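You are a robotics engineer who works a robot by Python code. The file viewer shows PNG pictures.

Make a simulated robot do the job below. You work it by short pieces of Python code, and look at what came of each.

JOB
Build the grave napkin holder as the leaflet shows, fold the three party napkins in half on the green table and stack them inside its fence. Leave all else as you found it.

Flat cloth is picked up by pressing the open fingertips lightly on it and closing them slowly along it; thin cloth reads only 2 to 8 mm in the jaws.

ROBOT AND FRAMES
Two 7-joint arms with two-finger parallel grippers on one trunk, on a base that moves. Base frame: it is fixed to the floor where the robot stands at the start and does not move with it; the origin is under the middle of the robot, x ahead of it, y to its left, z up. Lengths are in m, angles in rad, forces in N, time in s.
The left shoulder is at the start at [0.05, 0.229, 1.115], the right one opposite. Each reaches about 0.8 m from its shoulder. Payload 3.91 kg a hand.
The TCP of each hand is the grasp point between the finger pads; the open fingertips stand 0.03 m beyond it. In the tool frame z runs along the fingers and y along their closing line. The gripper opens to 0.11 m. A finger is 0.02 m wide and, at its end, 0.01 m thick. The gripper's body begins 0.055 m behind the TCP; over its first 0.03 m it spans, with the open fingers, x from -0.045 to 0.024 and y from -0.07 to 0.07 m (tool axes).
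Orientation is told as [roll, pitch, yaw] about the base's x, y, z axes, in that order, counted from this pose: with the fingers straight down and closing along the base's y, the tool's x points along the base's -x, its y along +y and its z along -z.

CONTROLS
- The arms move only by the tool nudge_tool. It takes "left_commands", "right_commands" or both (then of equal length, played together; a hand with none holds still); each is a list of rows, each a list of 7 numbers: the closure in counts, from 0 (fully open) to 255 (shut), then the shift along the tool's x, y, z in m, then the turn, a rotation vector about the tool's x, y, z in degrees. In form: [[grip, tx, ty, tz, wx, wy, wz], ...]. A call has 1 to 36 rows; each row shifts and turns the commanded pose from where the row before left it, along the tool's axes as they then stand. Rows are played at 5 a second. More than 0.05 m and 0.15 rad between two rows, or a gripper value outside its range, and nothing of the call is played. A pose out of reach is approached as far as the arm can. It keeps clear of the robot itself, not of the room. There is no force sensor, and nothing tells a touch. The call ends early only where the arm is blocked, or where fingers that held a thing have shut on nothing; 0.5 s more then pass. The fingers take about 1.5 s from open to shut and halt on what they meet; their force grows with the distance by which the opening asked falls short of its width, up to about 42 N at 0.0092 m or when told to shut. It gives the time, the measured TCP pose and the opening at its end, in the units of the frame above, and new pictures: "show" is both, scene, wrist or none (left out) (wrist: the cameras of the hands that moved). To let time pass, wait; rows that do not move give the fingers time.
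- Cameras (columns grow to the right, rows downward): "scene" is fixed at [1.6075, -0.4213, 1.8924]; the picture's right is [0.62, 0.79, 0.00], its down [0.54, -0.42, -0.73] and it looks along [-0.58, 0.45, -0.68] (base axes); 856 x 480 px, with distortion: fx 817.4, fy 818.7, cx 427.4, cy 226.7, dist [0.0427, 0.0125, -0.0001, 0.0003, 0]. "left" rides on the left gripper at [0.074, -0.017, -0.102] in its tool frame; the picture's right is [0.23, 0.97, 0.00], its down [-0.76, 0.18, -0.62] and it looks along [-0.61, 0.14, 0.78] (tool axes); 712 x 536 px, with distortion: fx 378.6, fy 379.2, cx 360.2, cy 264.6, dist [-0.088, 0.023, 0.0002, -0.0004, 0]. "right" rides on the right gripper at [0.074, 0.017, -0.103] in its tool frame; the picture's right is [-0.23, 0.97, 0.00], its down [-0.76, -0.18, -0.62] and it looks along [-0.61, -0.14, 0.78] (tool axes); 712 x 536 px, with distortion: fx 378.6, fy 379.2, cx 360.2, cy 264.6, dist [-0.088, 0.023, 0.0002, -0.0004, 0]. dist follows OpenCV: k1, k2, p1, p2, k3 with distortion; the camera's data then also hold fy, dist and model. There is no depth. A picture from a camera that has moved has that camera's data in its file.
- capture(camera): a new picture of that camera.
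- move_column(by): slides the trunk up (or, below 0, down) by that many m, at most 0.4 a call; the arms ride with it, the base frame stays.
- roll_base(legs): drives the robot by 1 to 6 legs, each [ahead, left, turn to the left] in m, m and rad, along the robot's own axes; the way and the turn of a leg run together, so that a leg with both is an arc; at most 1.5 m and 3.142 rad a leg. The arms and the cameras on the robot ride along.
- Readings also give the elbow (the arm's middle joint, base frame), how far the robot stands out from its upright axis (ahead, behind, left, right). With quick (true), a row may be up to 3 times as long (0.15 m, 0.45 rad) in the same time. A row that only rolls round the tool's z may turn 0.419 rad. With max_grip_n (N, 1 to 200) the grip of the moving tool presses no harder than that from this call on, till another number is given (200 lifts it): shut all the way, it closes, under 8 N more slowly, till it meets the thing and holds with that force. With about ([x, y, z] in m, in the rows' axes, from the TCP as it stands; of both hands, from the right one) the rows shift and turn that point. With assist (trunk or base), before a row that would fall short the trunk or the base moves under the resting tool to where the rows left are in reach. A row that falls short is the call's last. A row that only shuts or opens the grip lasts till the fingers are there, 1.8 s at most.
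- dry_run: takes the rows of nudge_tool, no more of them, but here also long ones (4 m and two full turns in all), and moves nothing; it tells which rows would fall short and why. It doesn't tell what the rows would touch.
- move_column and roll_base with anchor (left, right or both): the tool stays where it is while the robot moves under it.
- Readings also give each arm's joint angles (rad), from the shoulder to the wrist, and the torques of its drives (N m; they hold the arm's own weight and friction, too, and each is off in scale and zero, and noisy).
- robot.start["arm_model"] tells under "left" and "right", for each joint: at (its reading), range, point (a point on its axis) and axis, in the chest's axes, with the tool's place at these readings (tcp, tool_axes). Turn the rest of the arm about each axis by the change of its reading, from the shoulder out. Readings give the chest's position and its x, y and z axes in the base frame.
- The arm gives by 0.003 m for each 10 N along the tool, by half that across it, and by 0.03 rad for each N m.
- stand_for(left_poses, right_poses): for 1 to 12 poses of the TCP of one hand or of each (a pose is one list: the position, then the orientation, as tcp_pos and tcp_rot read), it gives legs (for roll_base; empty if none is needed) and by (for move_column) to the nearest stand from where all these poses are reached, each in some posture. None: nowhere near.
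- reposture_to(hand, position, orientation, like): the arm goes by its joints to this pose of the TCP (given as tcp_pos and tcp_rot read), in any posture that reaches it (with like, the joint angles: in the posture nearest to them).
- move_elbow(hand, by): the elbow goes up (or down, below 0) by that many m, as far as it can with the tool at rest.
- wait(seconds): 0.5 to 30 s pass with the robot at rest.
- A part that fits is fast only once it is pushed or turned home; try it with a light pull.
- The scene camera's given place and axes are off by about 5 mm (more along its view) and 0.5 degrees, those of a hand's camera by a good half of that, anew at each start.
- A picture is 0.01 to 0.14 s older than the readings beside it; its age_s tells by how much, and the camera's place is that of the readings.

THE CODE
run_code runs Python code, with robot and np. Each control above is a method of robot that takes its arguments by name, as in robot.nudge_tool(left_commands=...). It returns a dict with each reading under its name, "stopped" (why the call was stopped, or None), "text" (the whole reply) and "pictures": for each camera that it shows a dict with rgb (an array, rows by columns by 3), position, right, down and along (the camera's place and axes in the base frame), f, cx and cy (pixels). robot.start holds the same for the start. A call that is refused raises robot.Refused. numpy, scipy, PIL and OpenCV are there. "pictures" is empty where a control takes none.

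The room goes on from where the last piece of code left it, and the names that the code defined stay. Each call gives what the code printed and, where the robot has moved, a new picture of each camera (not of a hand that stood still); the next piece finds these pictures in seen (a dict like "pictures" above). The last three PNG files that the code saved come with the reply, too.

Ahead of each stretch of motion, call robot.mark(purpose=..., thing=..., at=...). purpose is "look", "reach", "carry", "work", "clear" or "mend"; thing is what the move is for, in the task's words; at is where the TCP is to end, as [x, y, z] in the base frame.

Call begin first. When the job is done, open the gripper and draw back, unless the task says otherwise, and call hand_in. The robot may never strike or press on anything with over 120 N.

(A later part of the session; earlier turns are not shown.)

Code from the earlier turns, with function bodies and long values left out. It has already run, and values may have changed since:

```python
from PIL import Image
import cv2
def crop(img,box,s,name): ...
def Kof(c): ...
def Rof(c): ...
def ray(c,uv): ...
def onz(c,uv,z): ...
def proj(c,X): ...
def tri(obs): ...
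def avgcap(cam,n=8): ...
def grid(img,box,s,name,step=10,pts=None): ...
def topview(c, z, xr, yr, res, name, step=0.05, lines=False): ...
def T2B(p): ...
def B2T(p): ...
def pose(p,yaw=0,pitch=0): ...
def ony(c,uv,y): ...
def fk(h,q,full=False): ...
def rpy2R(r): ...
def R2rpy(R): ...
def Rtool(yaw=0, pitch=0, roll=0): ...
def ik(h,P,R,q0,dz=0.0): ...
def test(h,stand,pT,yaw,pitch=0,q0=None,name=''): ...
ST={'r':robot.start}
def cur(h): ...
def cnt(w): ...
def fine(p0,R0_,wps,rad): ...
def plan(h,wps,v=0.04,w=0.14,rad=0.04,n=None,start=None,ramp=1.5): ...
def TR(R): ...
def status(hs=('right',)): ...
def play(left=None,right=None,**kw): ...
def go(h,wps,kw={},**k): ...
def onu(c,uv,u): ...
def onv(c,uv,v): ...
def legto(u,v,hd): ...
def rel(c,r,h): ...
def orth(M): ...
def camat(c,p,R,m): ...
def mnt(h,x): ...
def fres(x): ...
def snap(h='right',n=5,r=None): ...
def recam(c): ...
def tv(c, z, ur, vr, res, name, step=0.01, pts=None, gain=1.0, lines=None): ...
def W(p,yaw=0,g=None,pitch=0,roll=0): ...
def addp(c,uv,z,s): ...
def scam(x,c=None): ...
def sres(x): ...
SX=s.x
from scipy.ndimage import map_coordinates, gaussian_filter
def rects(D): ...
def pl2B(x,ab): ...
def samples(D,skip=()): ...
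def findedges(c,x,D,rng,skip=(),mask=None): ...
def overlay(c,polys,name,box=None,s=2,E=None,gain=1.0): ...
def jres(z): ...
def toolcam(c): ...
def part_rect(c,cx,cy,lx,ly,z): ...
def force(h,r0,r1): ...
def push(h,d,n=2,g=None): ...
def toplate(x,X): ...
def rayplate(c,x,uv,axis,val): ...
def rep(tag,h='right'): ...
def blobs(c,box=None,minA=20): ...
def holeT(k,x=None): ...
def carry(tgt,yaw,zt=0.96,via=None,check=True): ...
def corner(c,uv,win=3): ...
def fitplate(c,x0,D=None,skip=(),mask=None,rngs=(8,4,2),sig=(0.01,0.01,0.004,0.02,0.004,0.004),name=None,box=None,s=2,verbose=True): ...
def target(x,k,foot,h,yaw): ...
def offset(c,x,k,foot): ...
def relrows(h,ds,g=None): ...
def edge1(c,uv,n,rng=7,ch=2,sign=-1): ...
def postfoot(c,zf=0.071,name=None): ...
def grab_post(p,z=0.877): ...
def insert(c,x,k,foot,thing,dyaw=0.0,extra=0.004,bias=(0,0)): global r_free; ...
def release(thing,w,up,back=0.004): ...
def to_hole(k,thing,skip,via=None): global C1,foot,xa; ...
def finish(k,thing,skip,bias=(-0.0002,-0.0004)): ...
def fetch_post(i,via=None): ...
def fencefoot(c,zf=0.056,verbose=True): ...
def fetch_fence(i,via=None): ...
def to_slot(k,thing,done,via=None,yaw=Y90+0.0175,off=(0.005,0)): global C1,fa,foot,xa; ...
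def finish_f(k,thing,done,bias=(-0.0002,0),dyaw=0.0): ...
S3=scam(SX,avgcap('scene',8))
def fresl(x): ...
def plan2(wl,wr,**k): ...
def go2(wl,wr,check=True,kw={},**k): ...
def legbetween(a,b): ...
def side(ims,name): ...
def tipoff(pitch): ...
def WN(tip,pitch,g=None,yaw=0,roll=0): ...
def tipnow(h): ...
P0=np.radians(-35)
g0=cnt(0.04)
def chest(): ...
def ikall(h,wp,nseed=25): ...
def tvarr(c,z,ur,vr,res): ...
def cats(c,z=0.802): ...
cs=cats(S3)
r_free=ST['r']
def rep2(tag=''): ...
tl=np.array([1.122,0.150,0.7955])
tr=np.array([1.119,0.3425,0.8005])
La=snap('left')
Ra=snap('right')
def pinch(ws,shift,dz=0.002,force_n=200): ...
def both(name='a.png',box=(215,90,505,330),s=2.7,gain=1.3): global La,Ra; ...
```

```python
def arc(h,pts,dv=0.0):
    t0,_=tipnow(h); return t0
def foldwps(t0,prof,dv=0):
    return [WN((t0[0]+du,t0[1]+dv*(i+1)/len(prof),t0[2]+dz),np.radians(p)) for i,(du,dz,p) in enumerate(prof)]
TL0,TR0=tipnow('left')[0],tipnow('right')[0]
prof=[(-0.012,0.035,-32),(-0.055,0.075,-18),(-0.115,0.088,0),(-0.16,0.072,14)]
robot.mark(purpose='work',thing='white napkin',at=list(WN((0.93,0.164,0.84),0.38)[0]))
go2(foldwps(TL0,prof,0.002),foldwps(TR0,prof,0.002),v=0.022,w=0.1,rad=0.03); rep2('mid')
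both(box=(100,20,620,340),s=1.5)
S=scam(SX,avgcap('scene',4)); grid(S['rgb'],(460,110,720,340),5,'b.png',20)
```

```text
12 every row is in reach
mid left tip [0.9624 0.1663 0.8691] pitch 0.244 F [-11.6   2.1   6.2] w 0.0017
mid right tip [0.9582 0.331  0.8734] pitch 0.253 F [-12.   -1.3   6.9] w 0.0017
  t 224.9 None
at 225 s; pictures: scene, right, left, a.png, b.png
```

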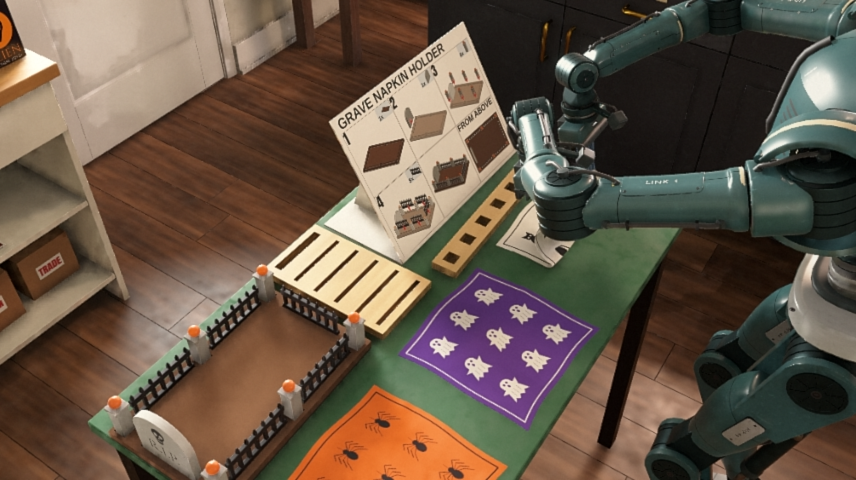

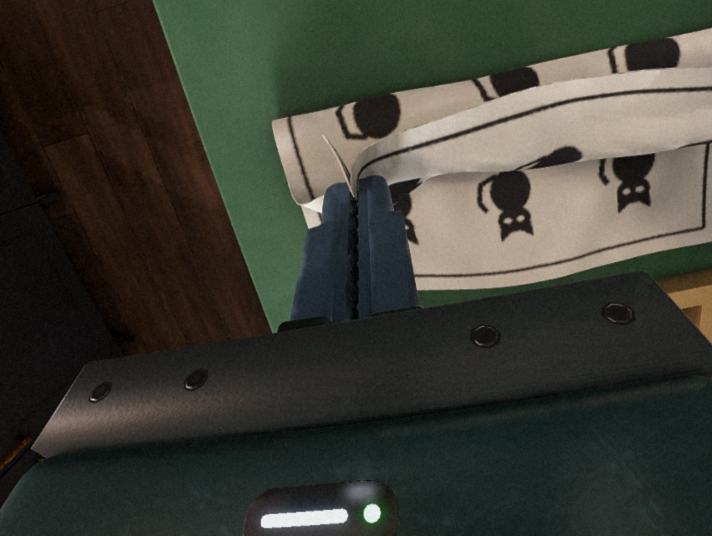

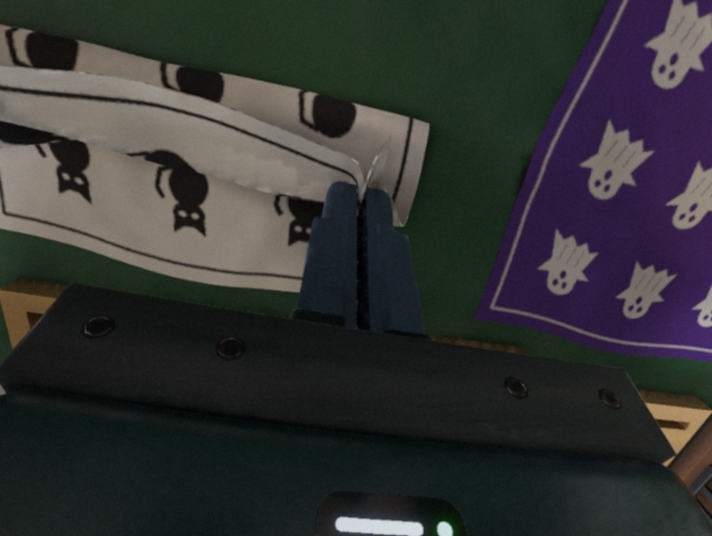

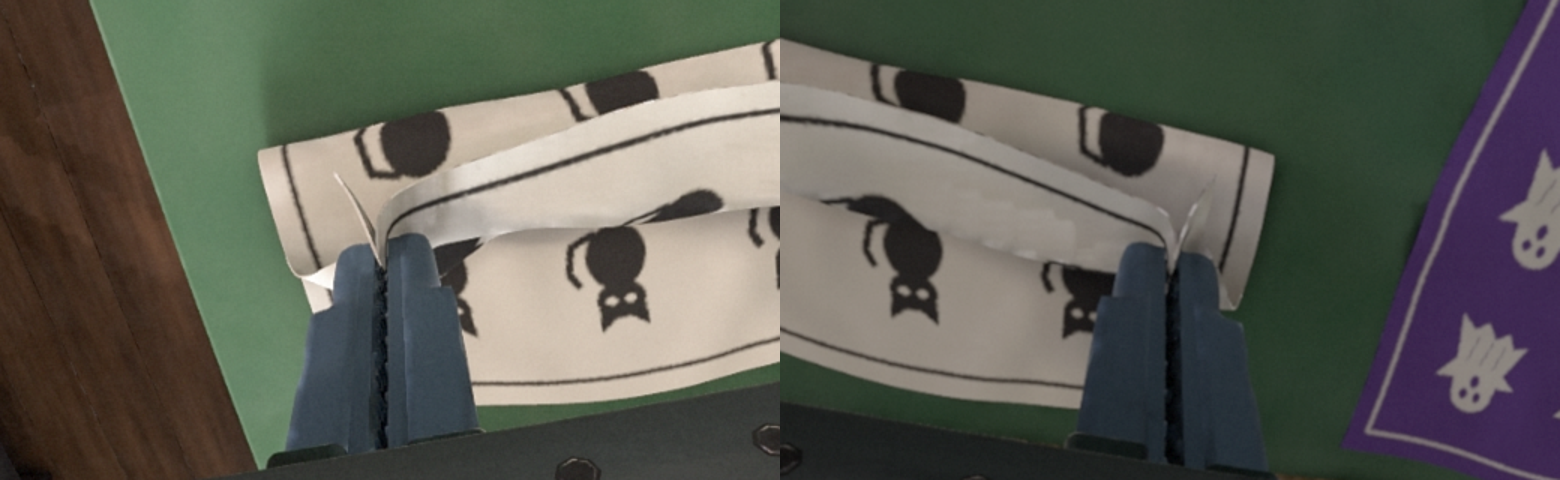

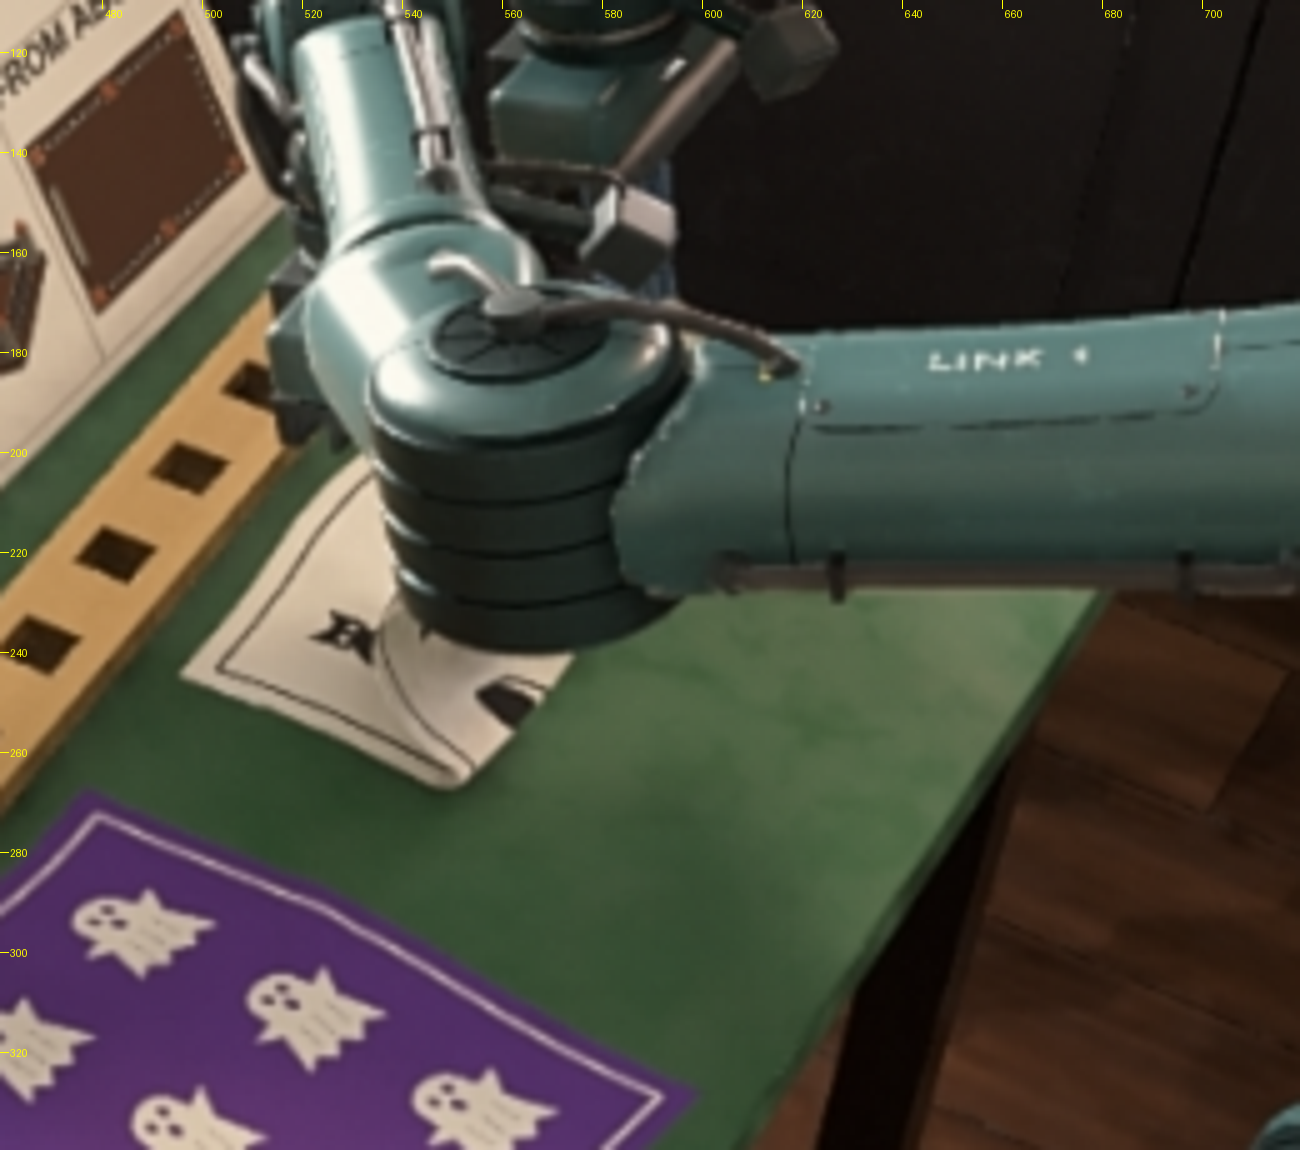

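```python
im1=tv(La,0.802,(0.85,1.06),(0.08,0.42),0.00045,None,step=0.02,gain=1.3)
im2=tv(Ra,0.807,(0.85,1.06),(0.08,0.42),0.00045,None,step=0.02,gain=1.3)
side([im2,im1],'a.png')
side([tv(S3,0.803,(0.85,1.16),(0.08,0.42),0.00045,None,step=0.02),tv(S,0.803,(0.85,1.16),(0.08,0.42),0.00045,None,step=0.02)],'b.png')
```

```text
at 225 s; pictures: a.png, b.png
```

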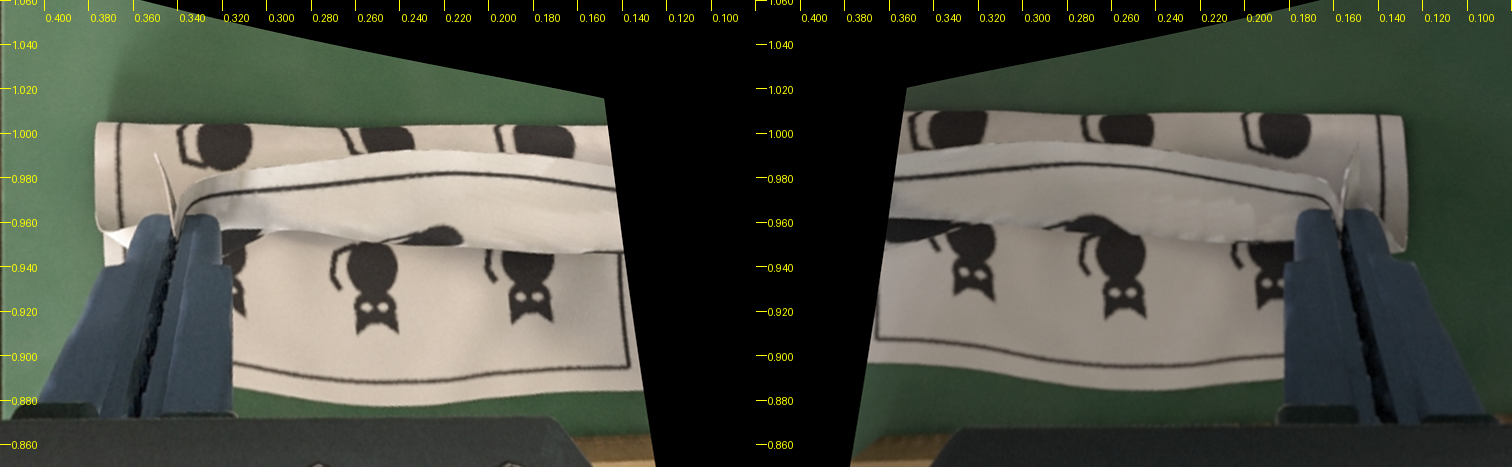

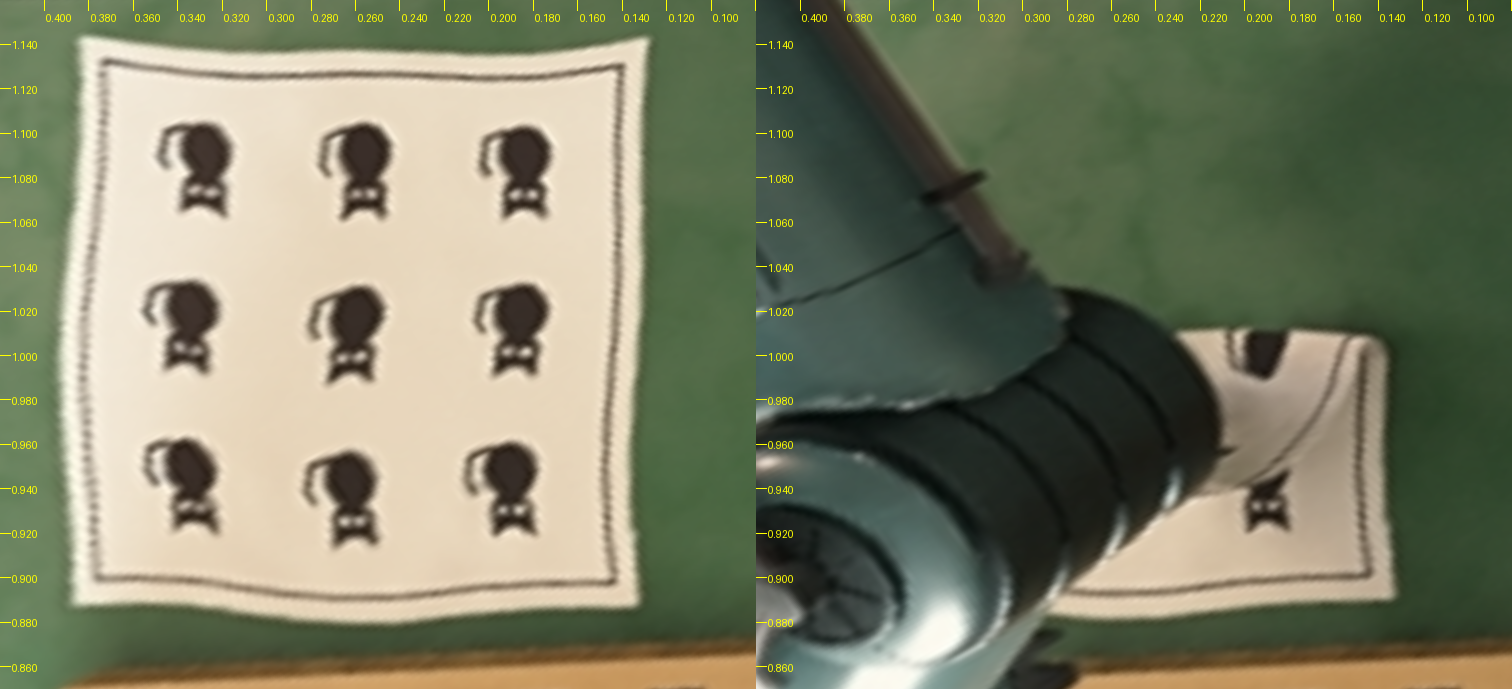

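```python
tl=tipnow('left')[0]; tr=tipnow('right')[0]; PE=np.radians(25)
go2([WN((0.94,tl[1],0.855),np.radians(20)),WN((0.925,tl[1],0.834),PE)],[WN((0.936,tr[1],0.859),np.radians(20)),WN((0.921,tr[1],0.838),PE)],v=0.014,w=0.08,rad=0.01); rep2('end')
both('b.png',box=(100,20,620,340),s=1.5)
robot.mark(purpose='clear',thing='white napkin',at=list(WN((0.90,0.155,0.88),PE)[0]))
play(left=relrows('left',[(-0.004,-0.004,0),(-0.004,-0.004,0.002)],g=g0),right=relrows('right',[(-0.004,0.004,0),(-0.004,0.004,0.002)],g=g0)); rep2('open')
both(box=(100,20,620,340),s=1.5)
```

```text
6 every row is in reach
end left tip [0.9255 0.165  0.8338] pitch 0.436 F [-28.4   9.2  -6.6] w 0.0017
end right tip [0.9219 0.3314 0.8376] pitch 0.429 F [-15.8  -3.1   4.1] w 0.0017
  t 226.6 None
open left tip [0.9166 0.1573 0.8355] pitch 0.438 F [-31.6   9.5  -6.8] w 0.0399
open right tip [0.9133 0.3392 0.8396] pitch 0.436 F [-23.6  -5.6  -0.2] w 0.0396
  t 227.6 None
at 228 s; pictures: scene, right, left, b.png, a.png
```

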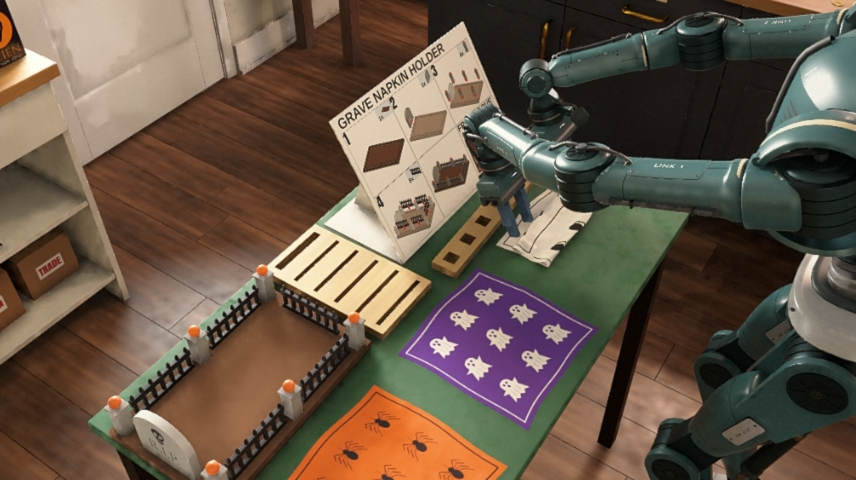

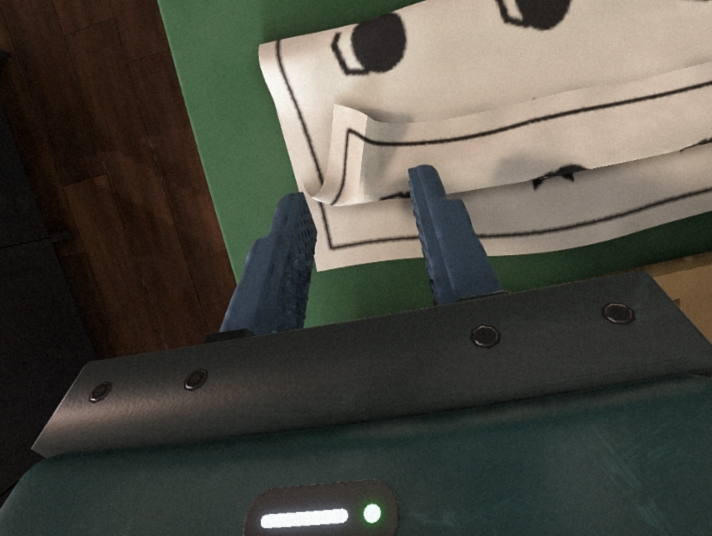

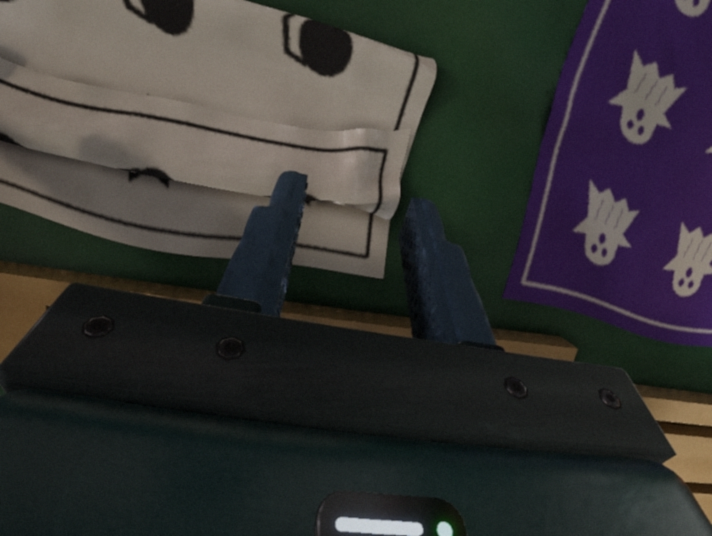

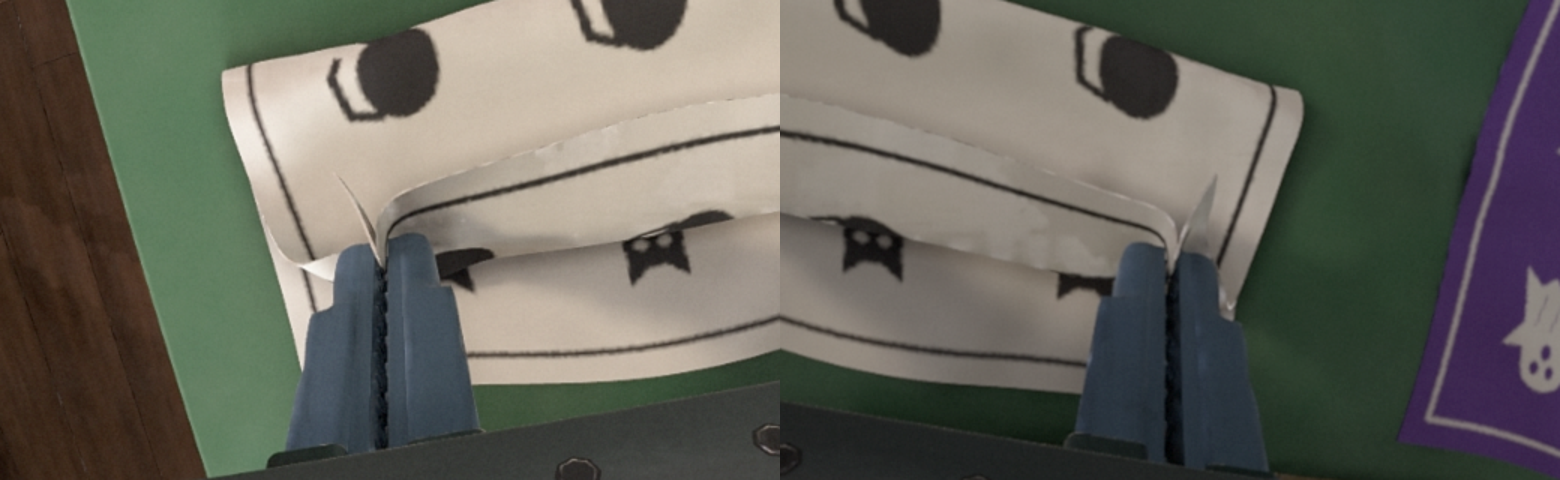

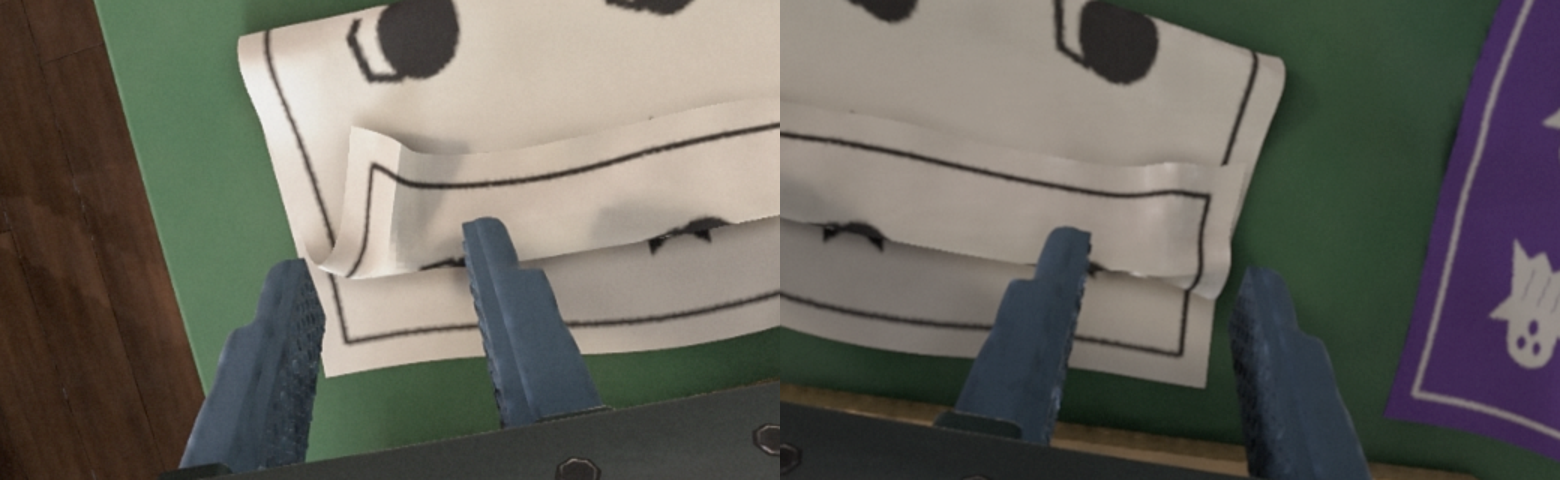

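```python
im1=tv(La,0.803,(0.85,1.04),(0.1,0.40),0.0004,None,step=0.02,gain=1.3)
im2=tv(Ra,0.808,(0.85,1.04),(0.1,0.40),0.0004,None,step=0.02,gain=1.3)
side([im2,im1],'a.png')
S=scam(SX,avgcap('scene',6)); grid(S['rgb'],(480,170,610,280),10,'b.png',10)
```

```text
at 228 s; pictures: a.png, b.png
```

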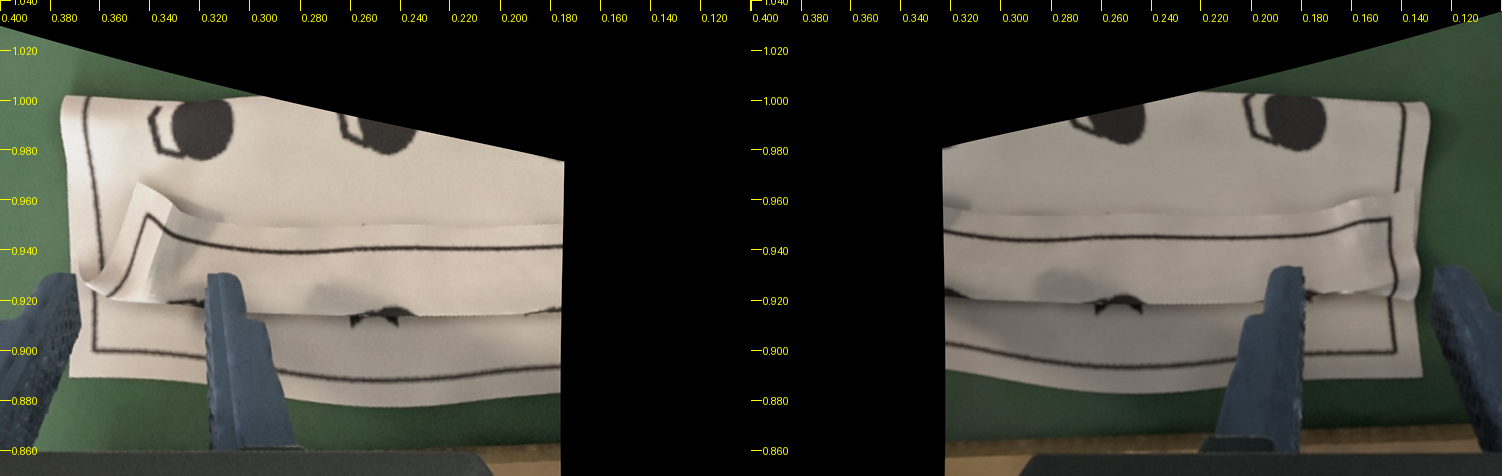

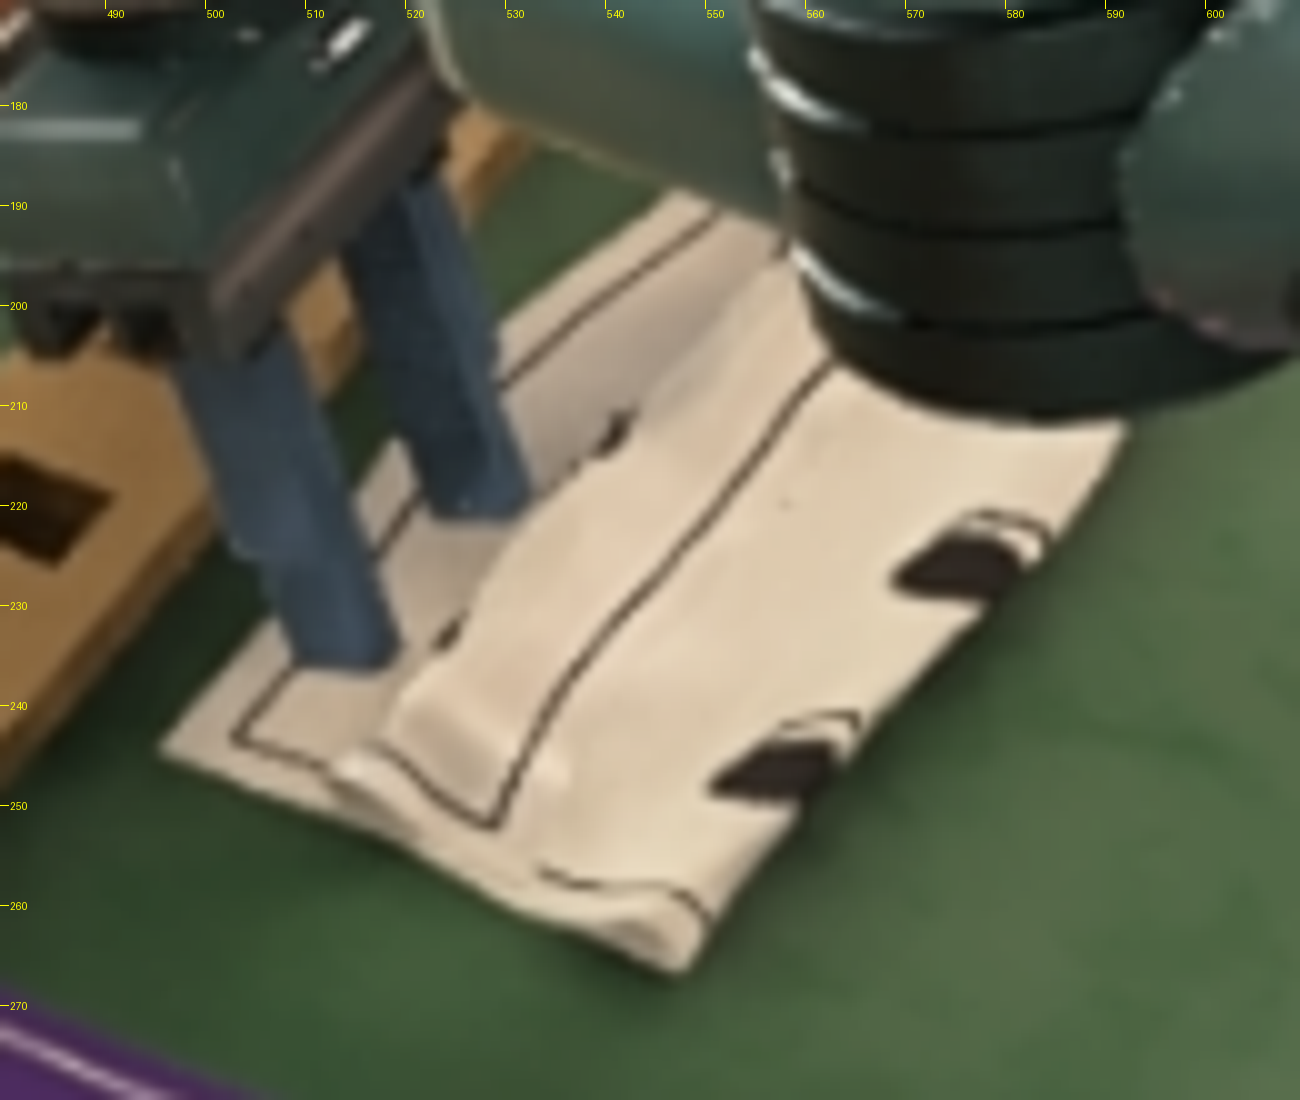

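```python
PS=np.radians(12); g5=cnt(0.05)
robot.mark(purpose='mend',thing='white napkin',at=list(WN((0.885,0.17,0.81),PS)[0]))
go2([WN((0.974,0.168,0.832),PS,g5),WN((0.974,0.168,0.812),PS)],[WN((0.971,0.332,0.836),PS,g5),WN((0.971,0.332,0.816),PS)],v=0.02,w=0.08,rad=0.012)
r_free=ST['r']; rep2('above')
both('a.png',box=(100,20,620,340),s=1.5)
play(left=relrows('left',[(0,0,-0.006)]*2),right=relrows('right',[(0,0,-0.006)]*2)); rep2('touch')
both('b.png',box=(100,20,620,340),s=1.5)
```

```text
6 every row is in reach
above left tip [0.9746 0.1685 0.812 ] pitch 0.209 F [0. 0. 0.] w 0.0498
above right tip [0.9709 0.3317 0.8158] pitch 0.210 F [0. 0. 0.] w 0.0498
  t 229.3 None
touch left tip [0.9742 0.1681 0.8018] pitch 0.209 F [-1.6  3.1 -6.7] w 0.0498
touch right tip [0.9706 0.3317 0.8057] pitch 0.210 F [-3.7 -3.3 -8.3] w 0.0498
  t 230.0 None
at 230 s; pictures: scene, right, left, a.png, b.png
```

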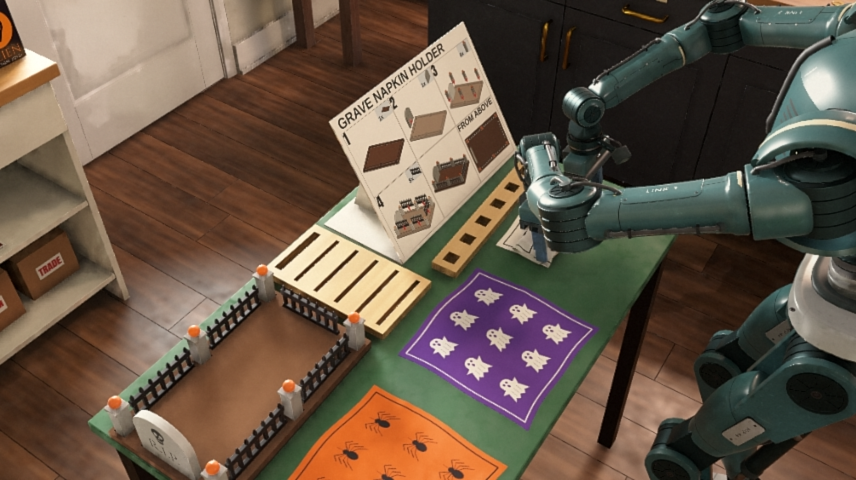

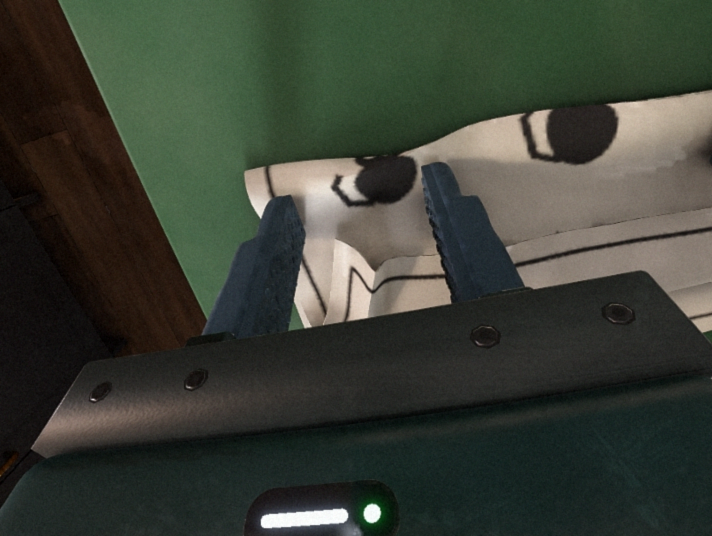

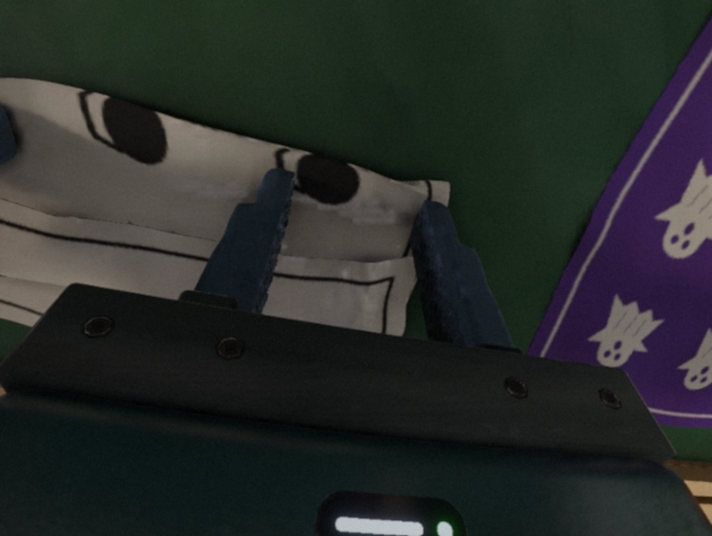

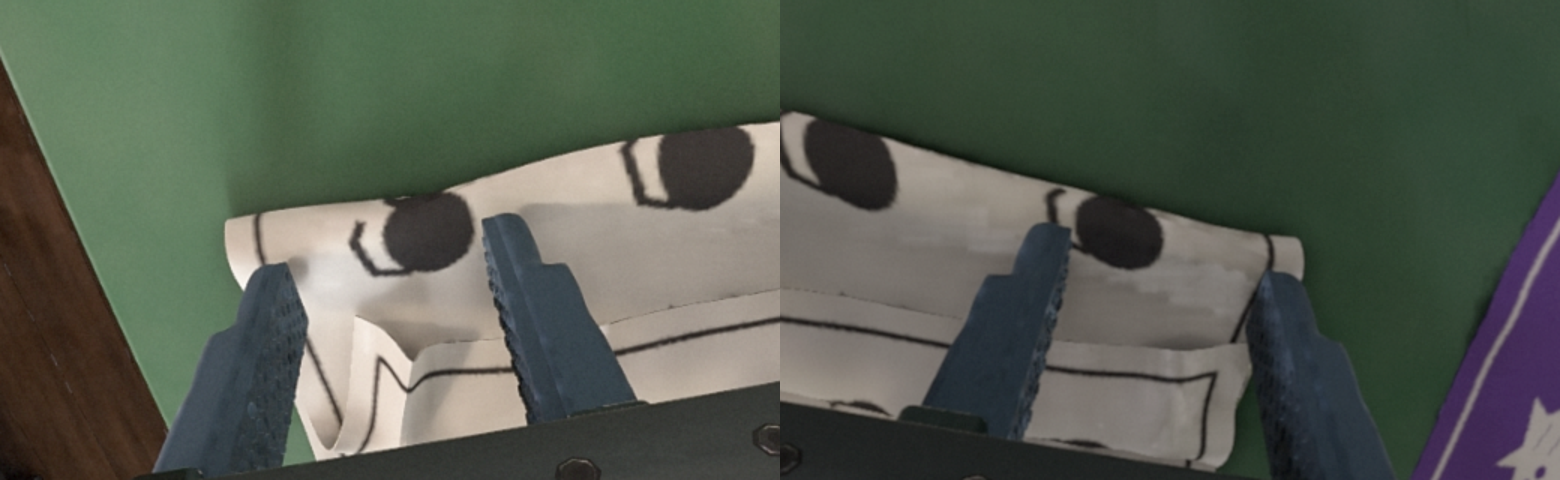

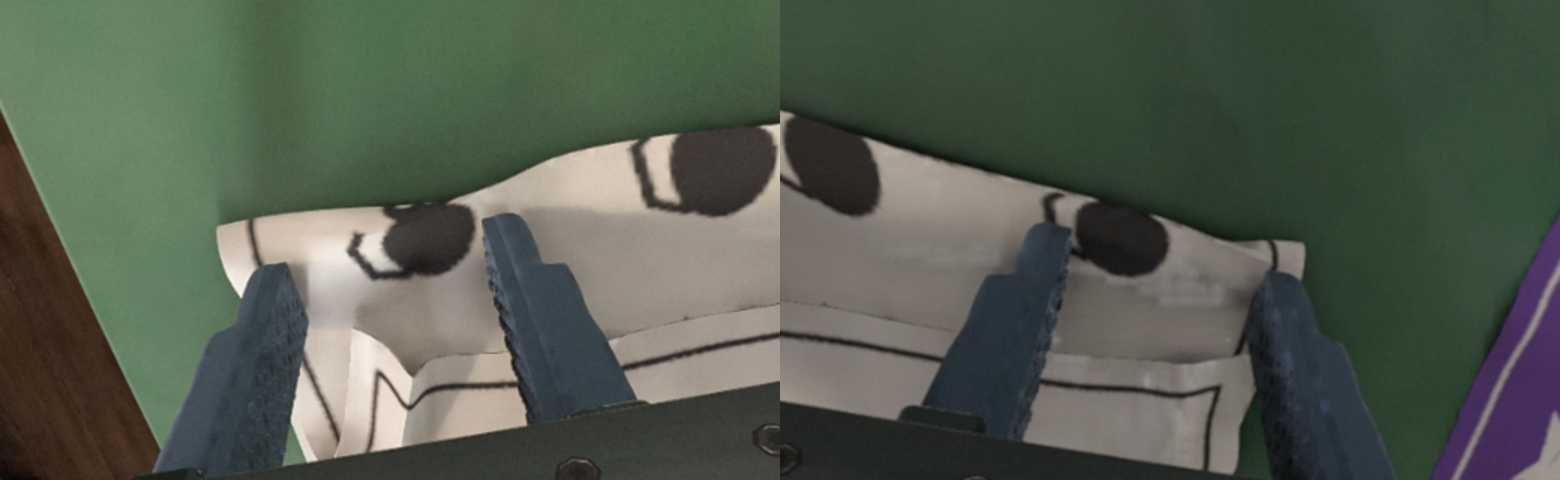

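```python
ds=[(0,0,0.005),(-0.006,0,0)]+[(-0.012,0,0)]*3+[(-0.012,0,0.001)]*3+[(-0.008,0,0.003)]
play(left=relrows('left',ds),right=relrows('right',ds)); rep2('swept')
both('a.png',box=(100,0,620,340),s=1.5)
S=scam(SX,avgcap('scene',6)); grid(S['rgb'],(480,170,610,280),8,'b.png',10)
```

```text
swept left tip [0.889  0.1684 0.8114] pitch 0.209 F [-2.3  0.2  0.2] w 0.0498
swept right tip [0.8856 0.3318 0.8159] pitch 0.213 F [-5.4 -0.4  0.9] w 0.0498
  t 232.3 None
at 232 s; pictures: scene, right, left, a.png, b.png
```

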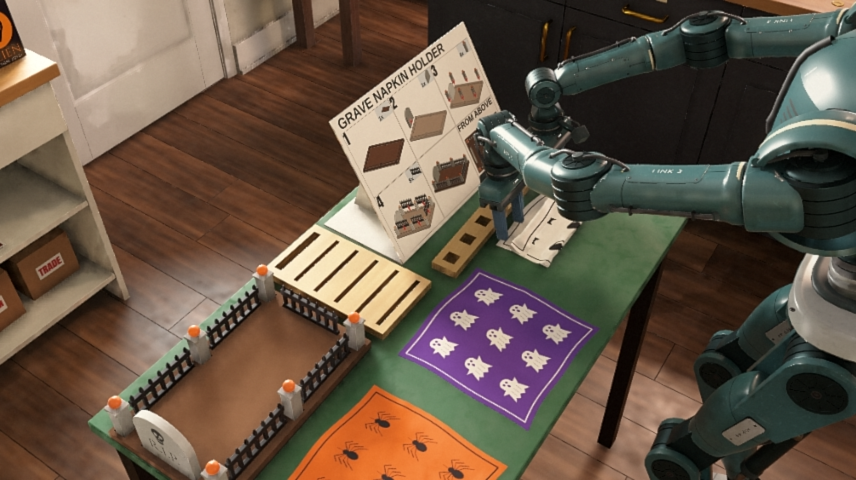

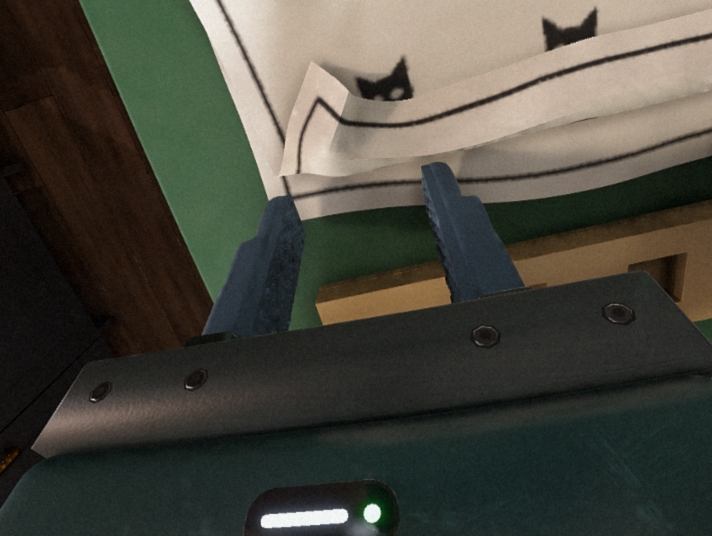

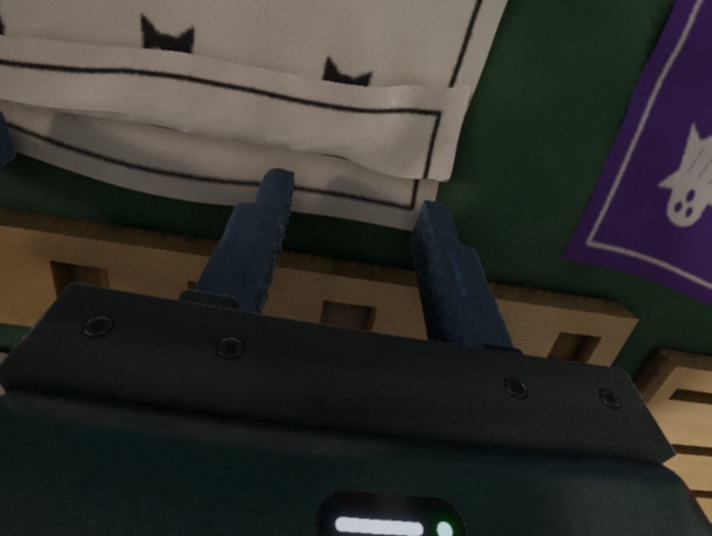

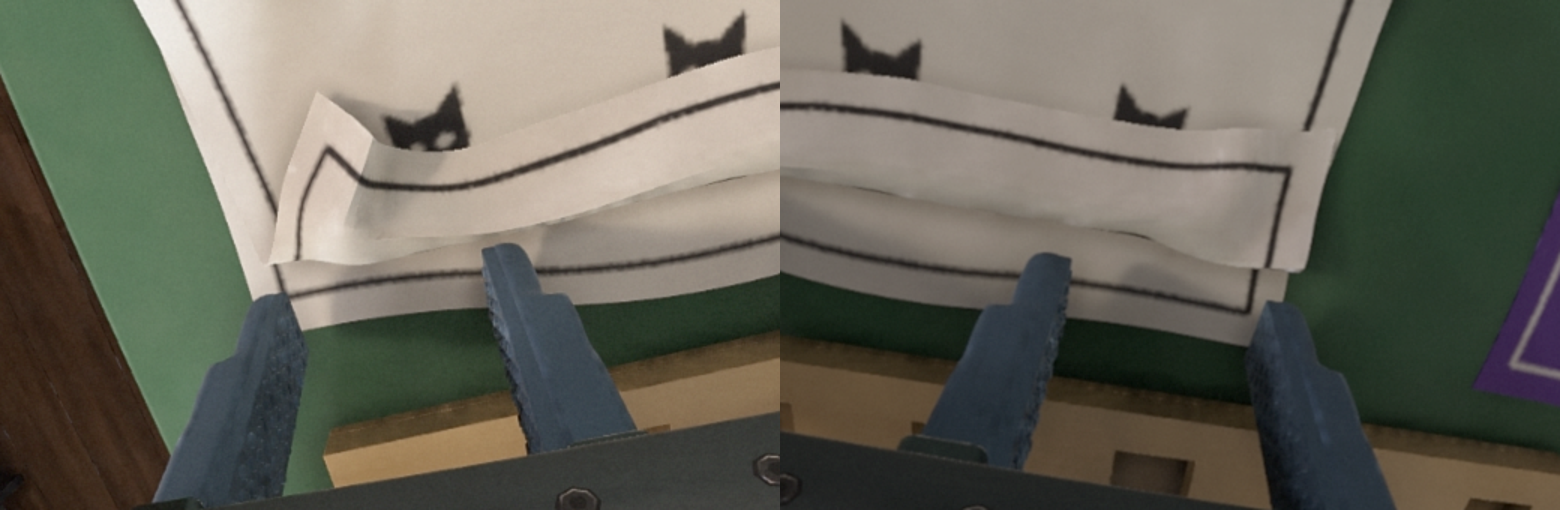

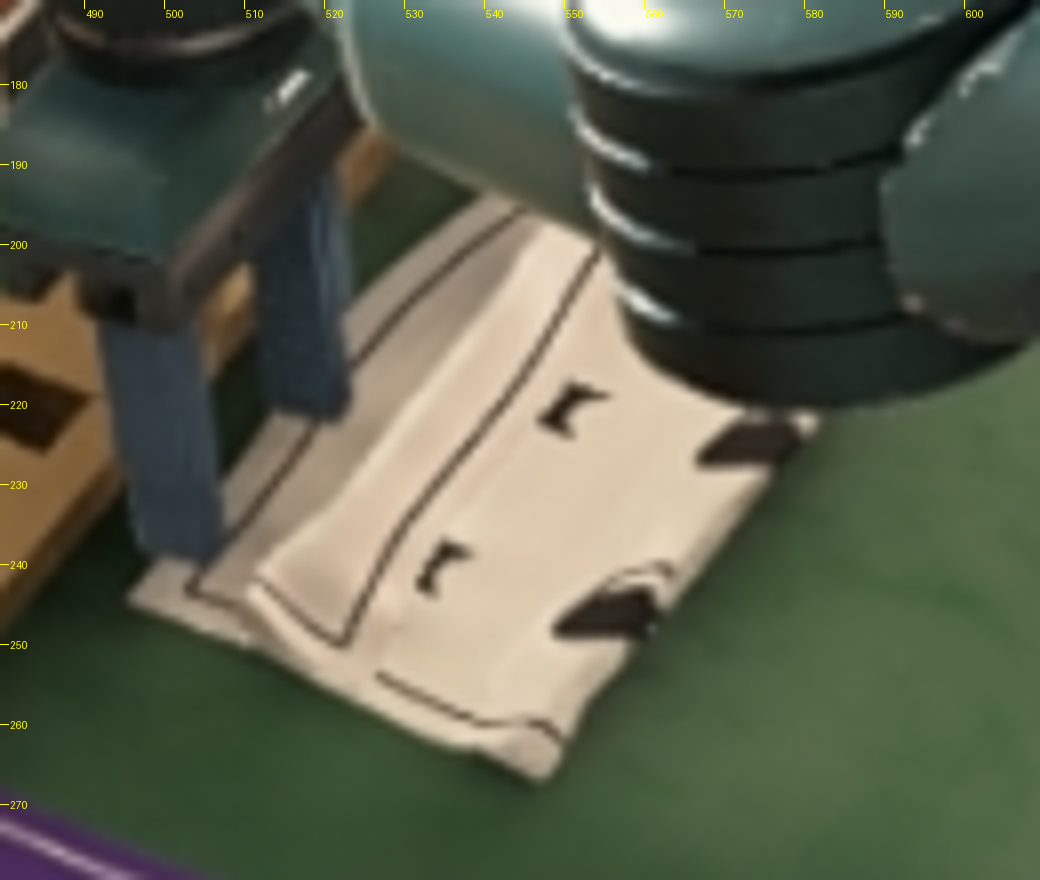

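```python
im1=tv(La,0.803,(0.84,0.99),(0.1,0.28),0.00024,None,step=0.01,gain=1.3)
im2=tv(Ra,0.807,(0.84,0.99),(0.22,0.40),0.00024,None,step=0.01,gain=1.3)
side([im2,im1],'a.png')
```

```text
at 232 s; pictures: a.png
```

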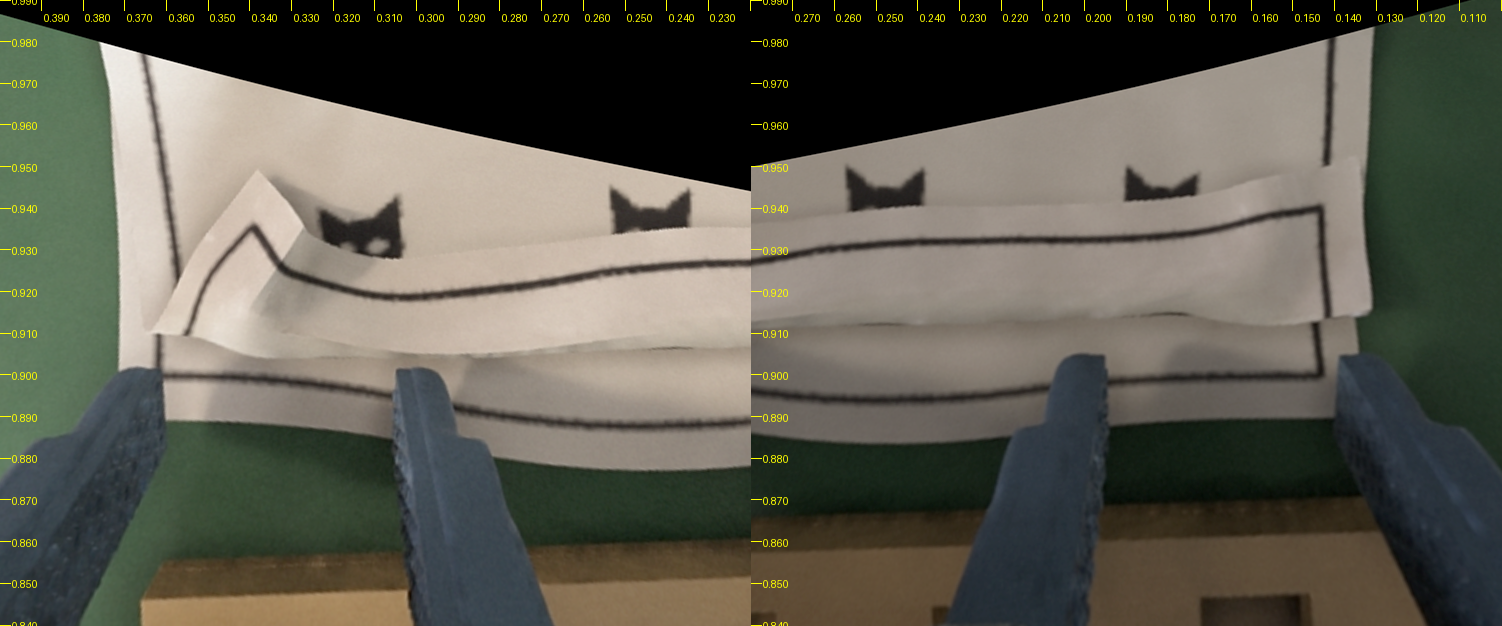

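```python
tl=tipnow('left')[0]; tr=tipnow('right')[0]
go2([WN((tl[0]+0.004,tl[1],0.826),PS,g0),WN((0.956,0.165,0.826),PS),WN((0.956,0.165,0.8028),PS)],[WN((tr[0]+0.004,tr[1],0.83),PS,g0),WN((0.954,0.319,0.83),PS),WN((0.954,0.319,0.8067),PS)],v=0.018,rad=0.008)
r_free=ST['r']; rep2('behind')
tl=tipnow('left')[0]; tr=tipnow('right')[0]
dl=0.8023-tl[2]; dr=0.8062-tr[2]; print(dl,dr); assert abs(dl)<0.002 and abs(dr)<0.002
Ll=0.879-tl[0]; Lr=0.870-tr[0]
fr_=np.array([0.3,0.8,1,1,1,1,1,1,0.8,0.4]); fr_/=fr_.sum()
play(left=relrows('left',[(Ll*f,0,dl if i==0 else 0) for i,f in enumerate(fr_)]),right=relrows('right',[(Lr*f,0,dr if i==0 else 0) for i,f in enumerate(fr_)])); rep2('swept')
both('a.png',box=(100,0,620,340),s=1.5)
S=scam(SX,avgcap('scene',6)); grid(S['rgb'],(480,170,610,280),8,'b.png',10)
```

```text
7 every row is in reach
behind left tip [0.9557 0.1653 0.803 ] pitch 0.211 F [0. 0. 0.] w 0.0399
behind right tip [0.9533 0.3197 0.8059] pitch 0.204 F [0. 0. 0.] w 0.0396
  t 234.1 None
-0.0006710947668787659 0.00030343461319126686
swept left tip [0.8795 0.1651 0.802 ] pitch 0.211 F [ 2.5 -2.2  3.8] w 0.0399
swept right tip [0.8705 0.319  0.8059] pitch 0.206 F [12.   6.4 12.6] w 0.0396
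  t 236.6 None
at 237 s; pictures: scene, right, left, a.png, b.png
```

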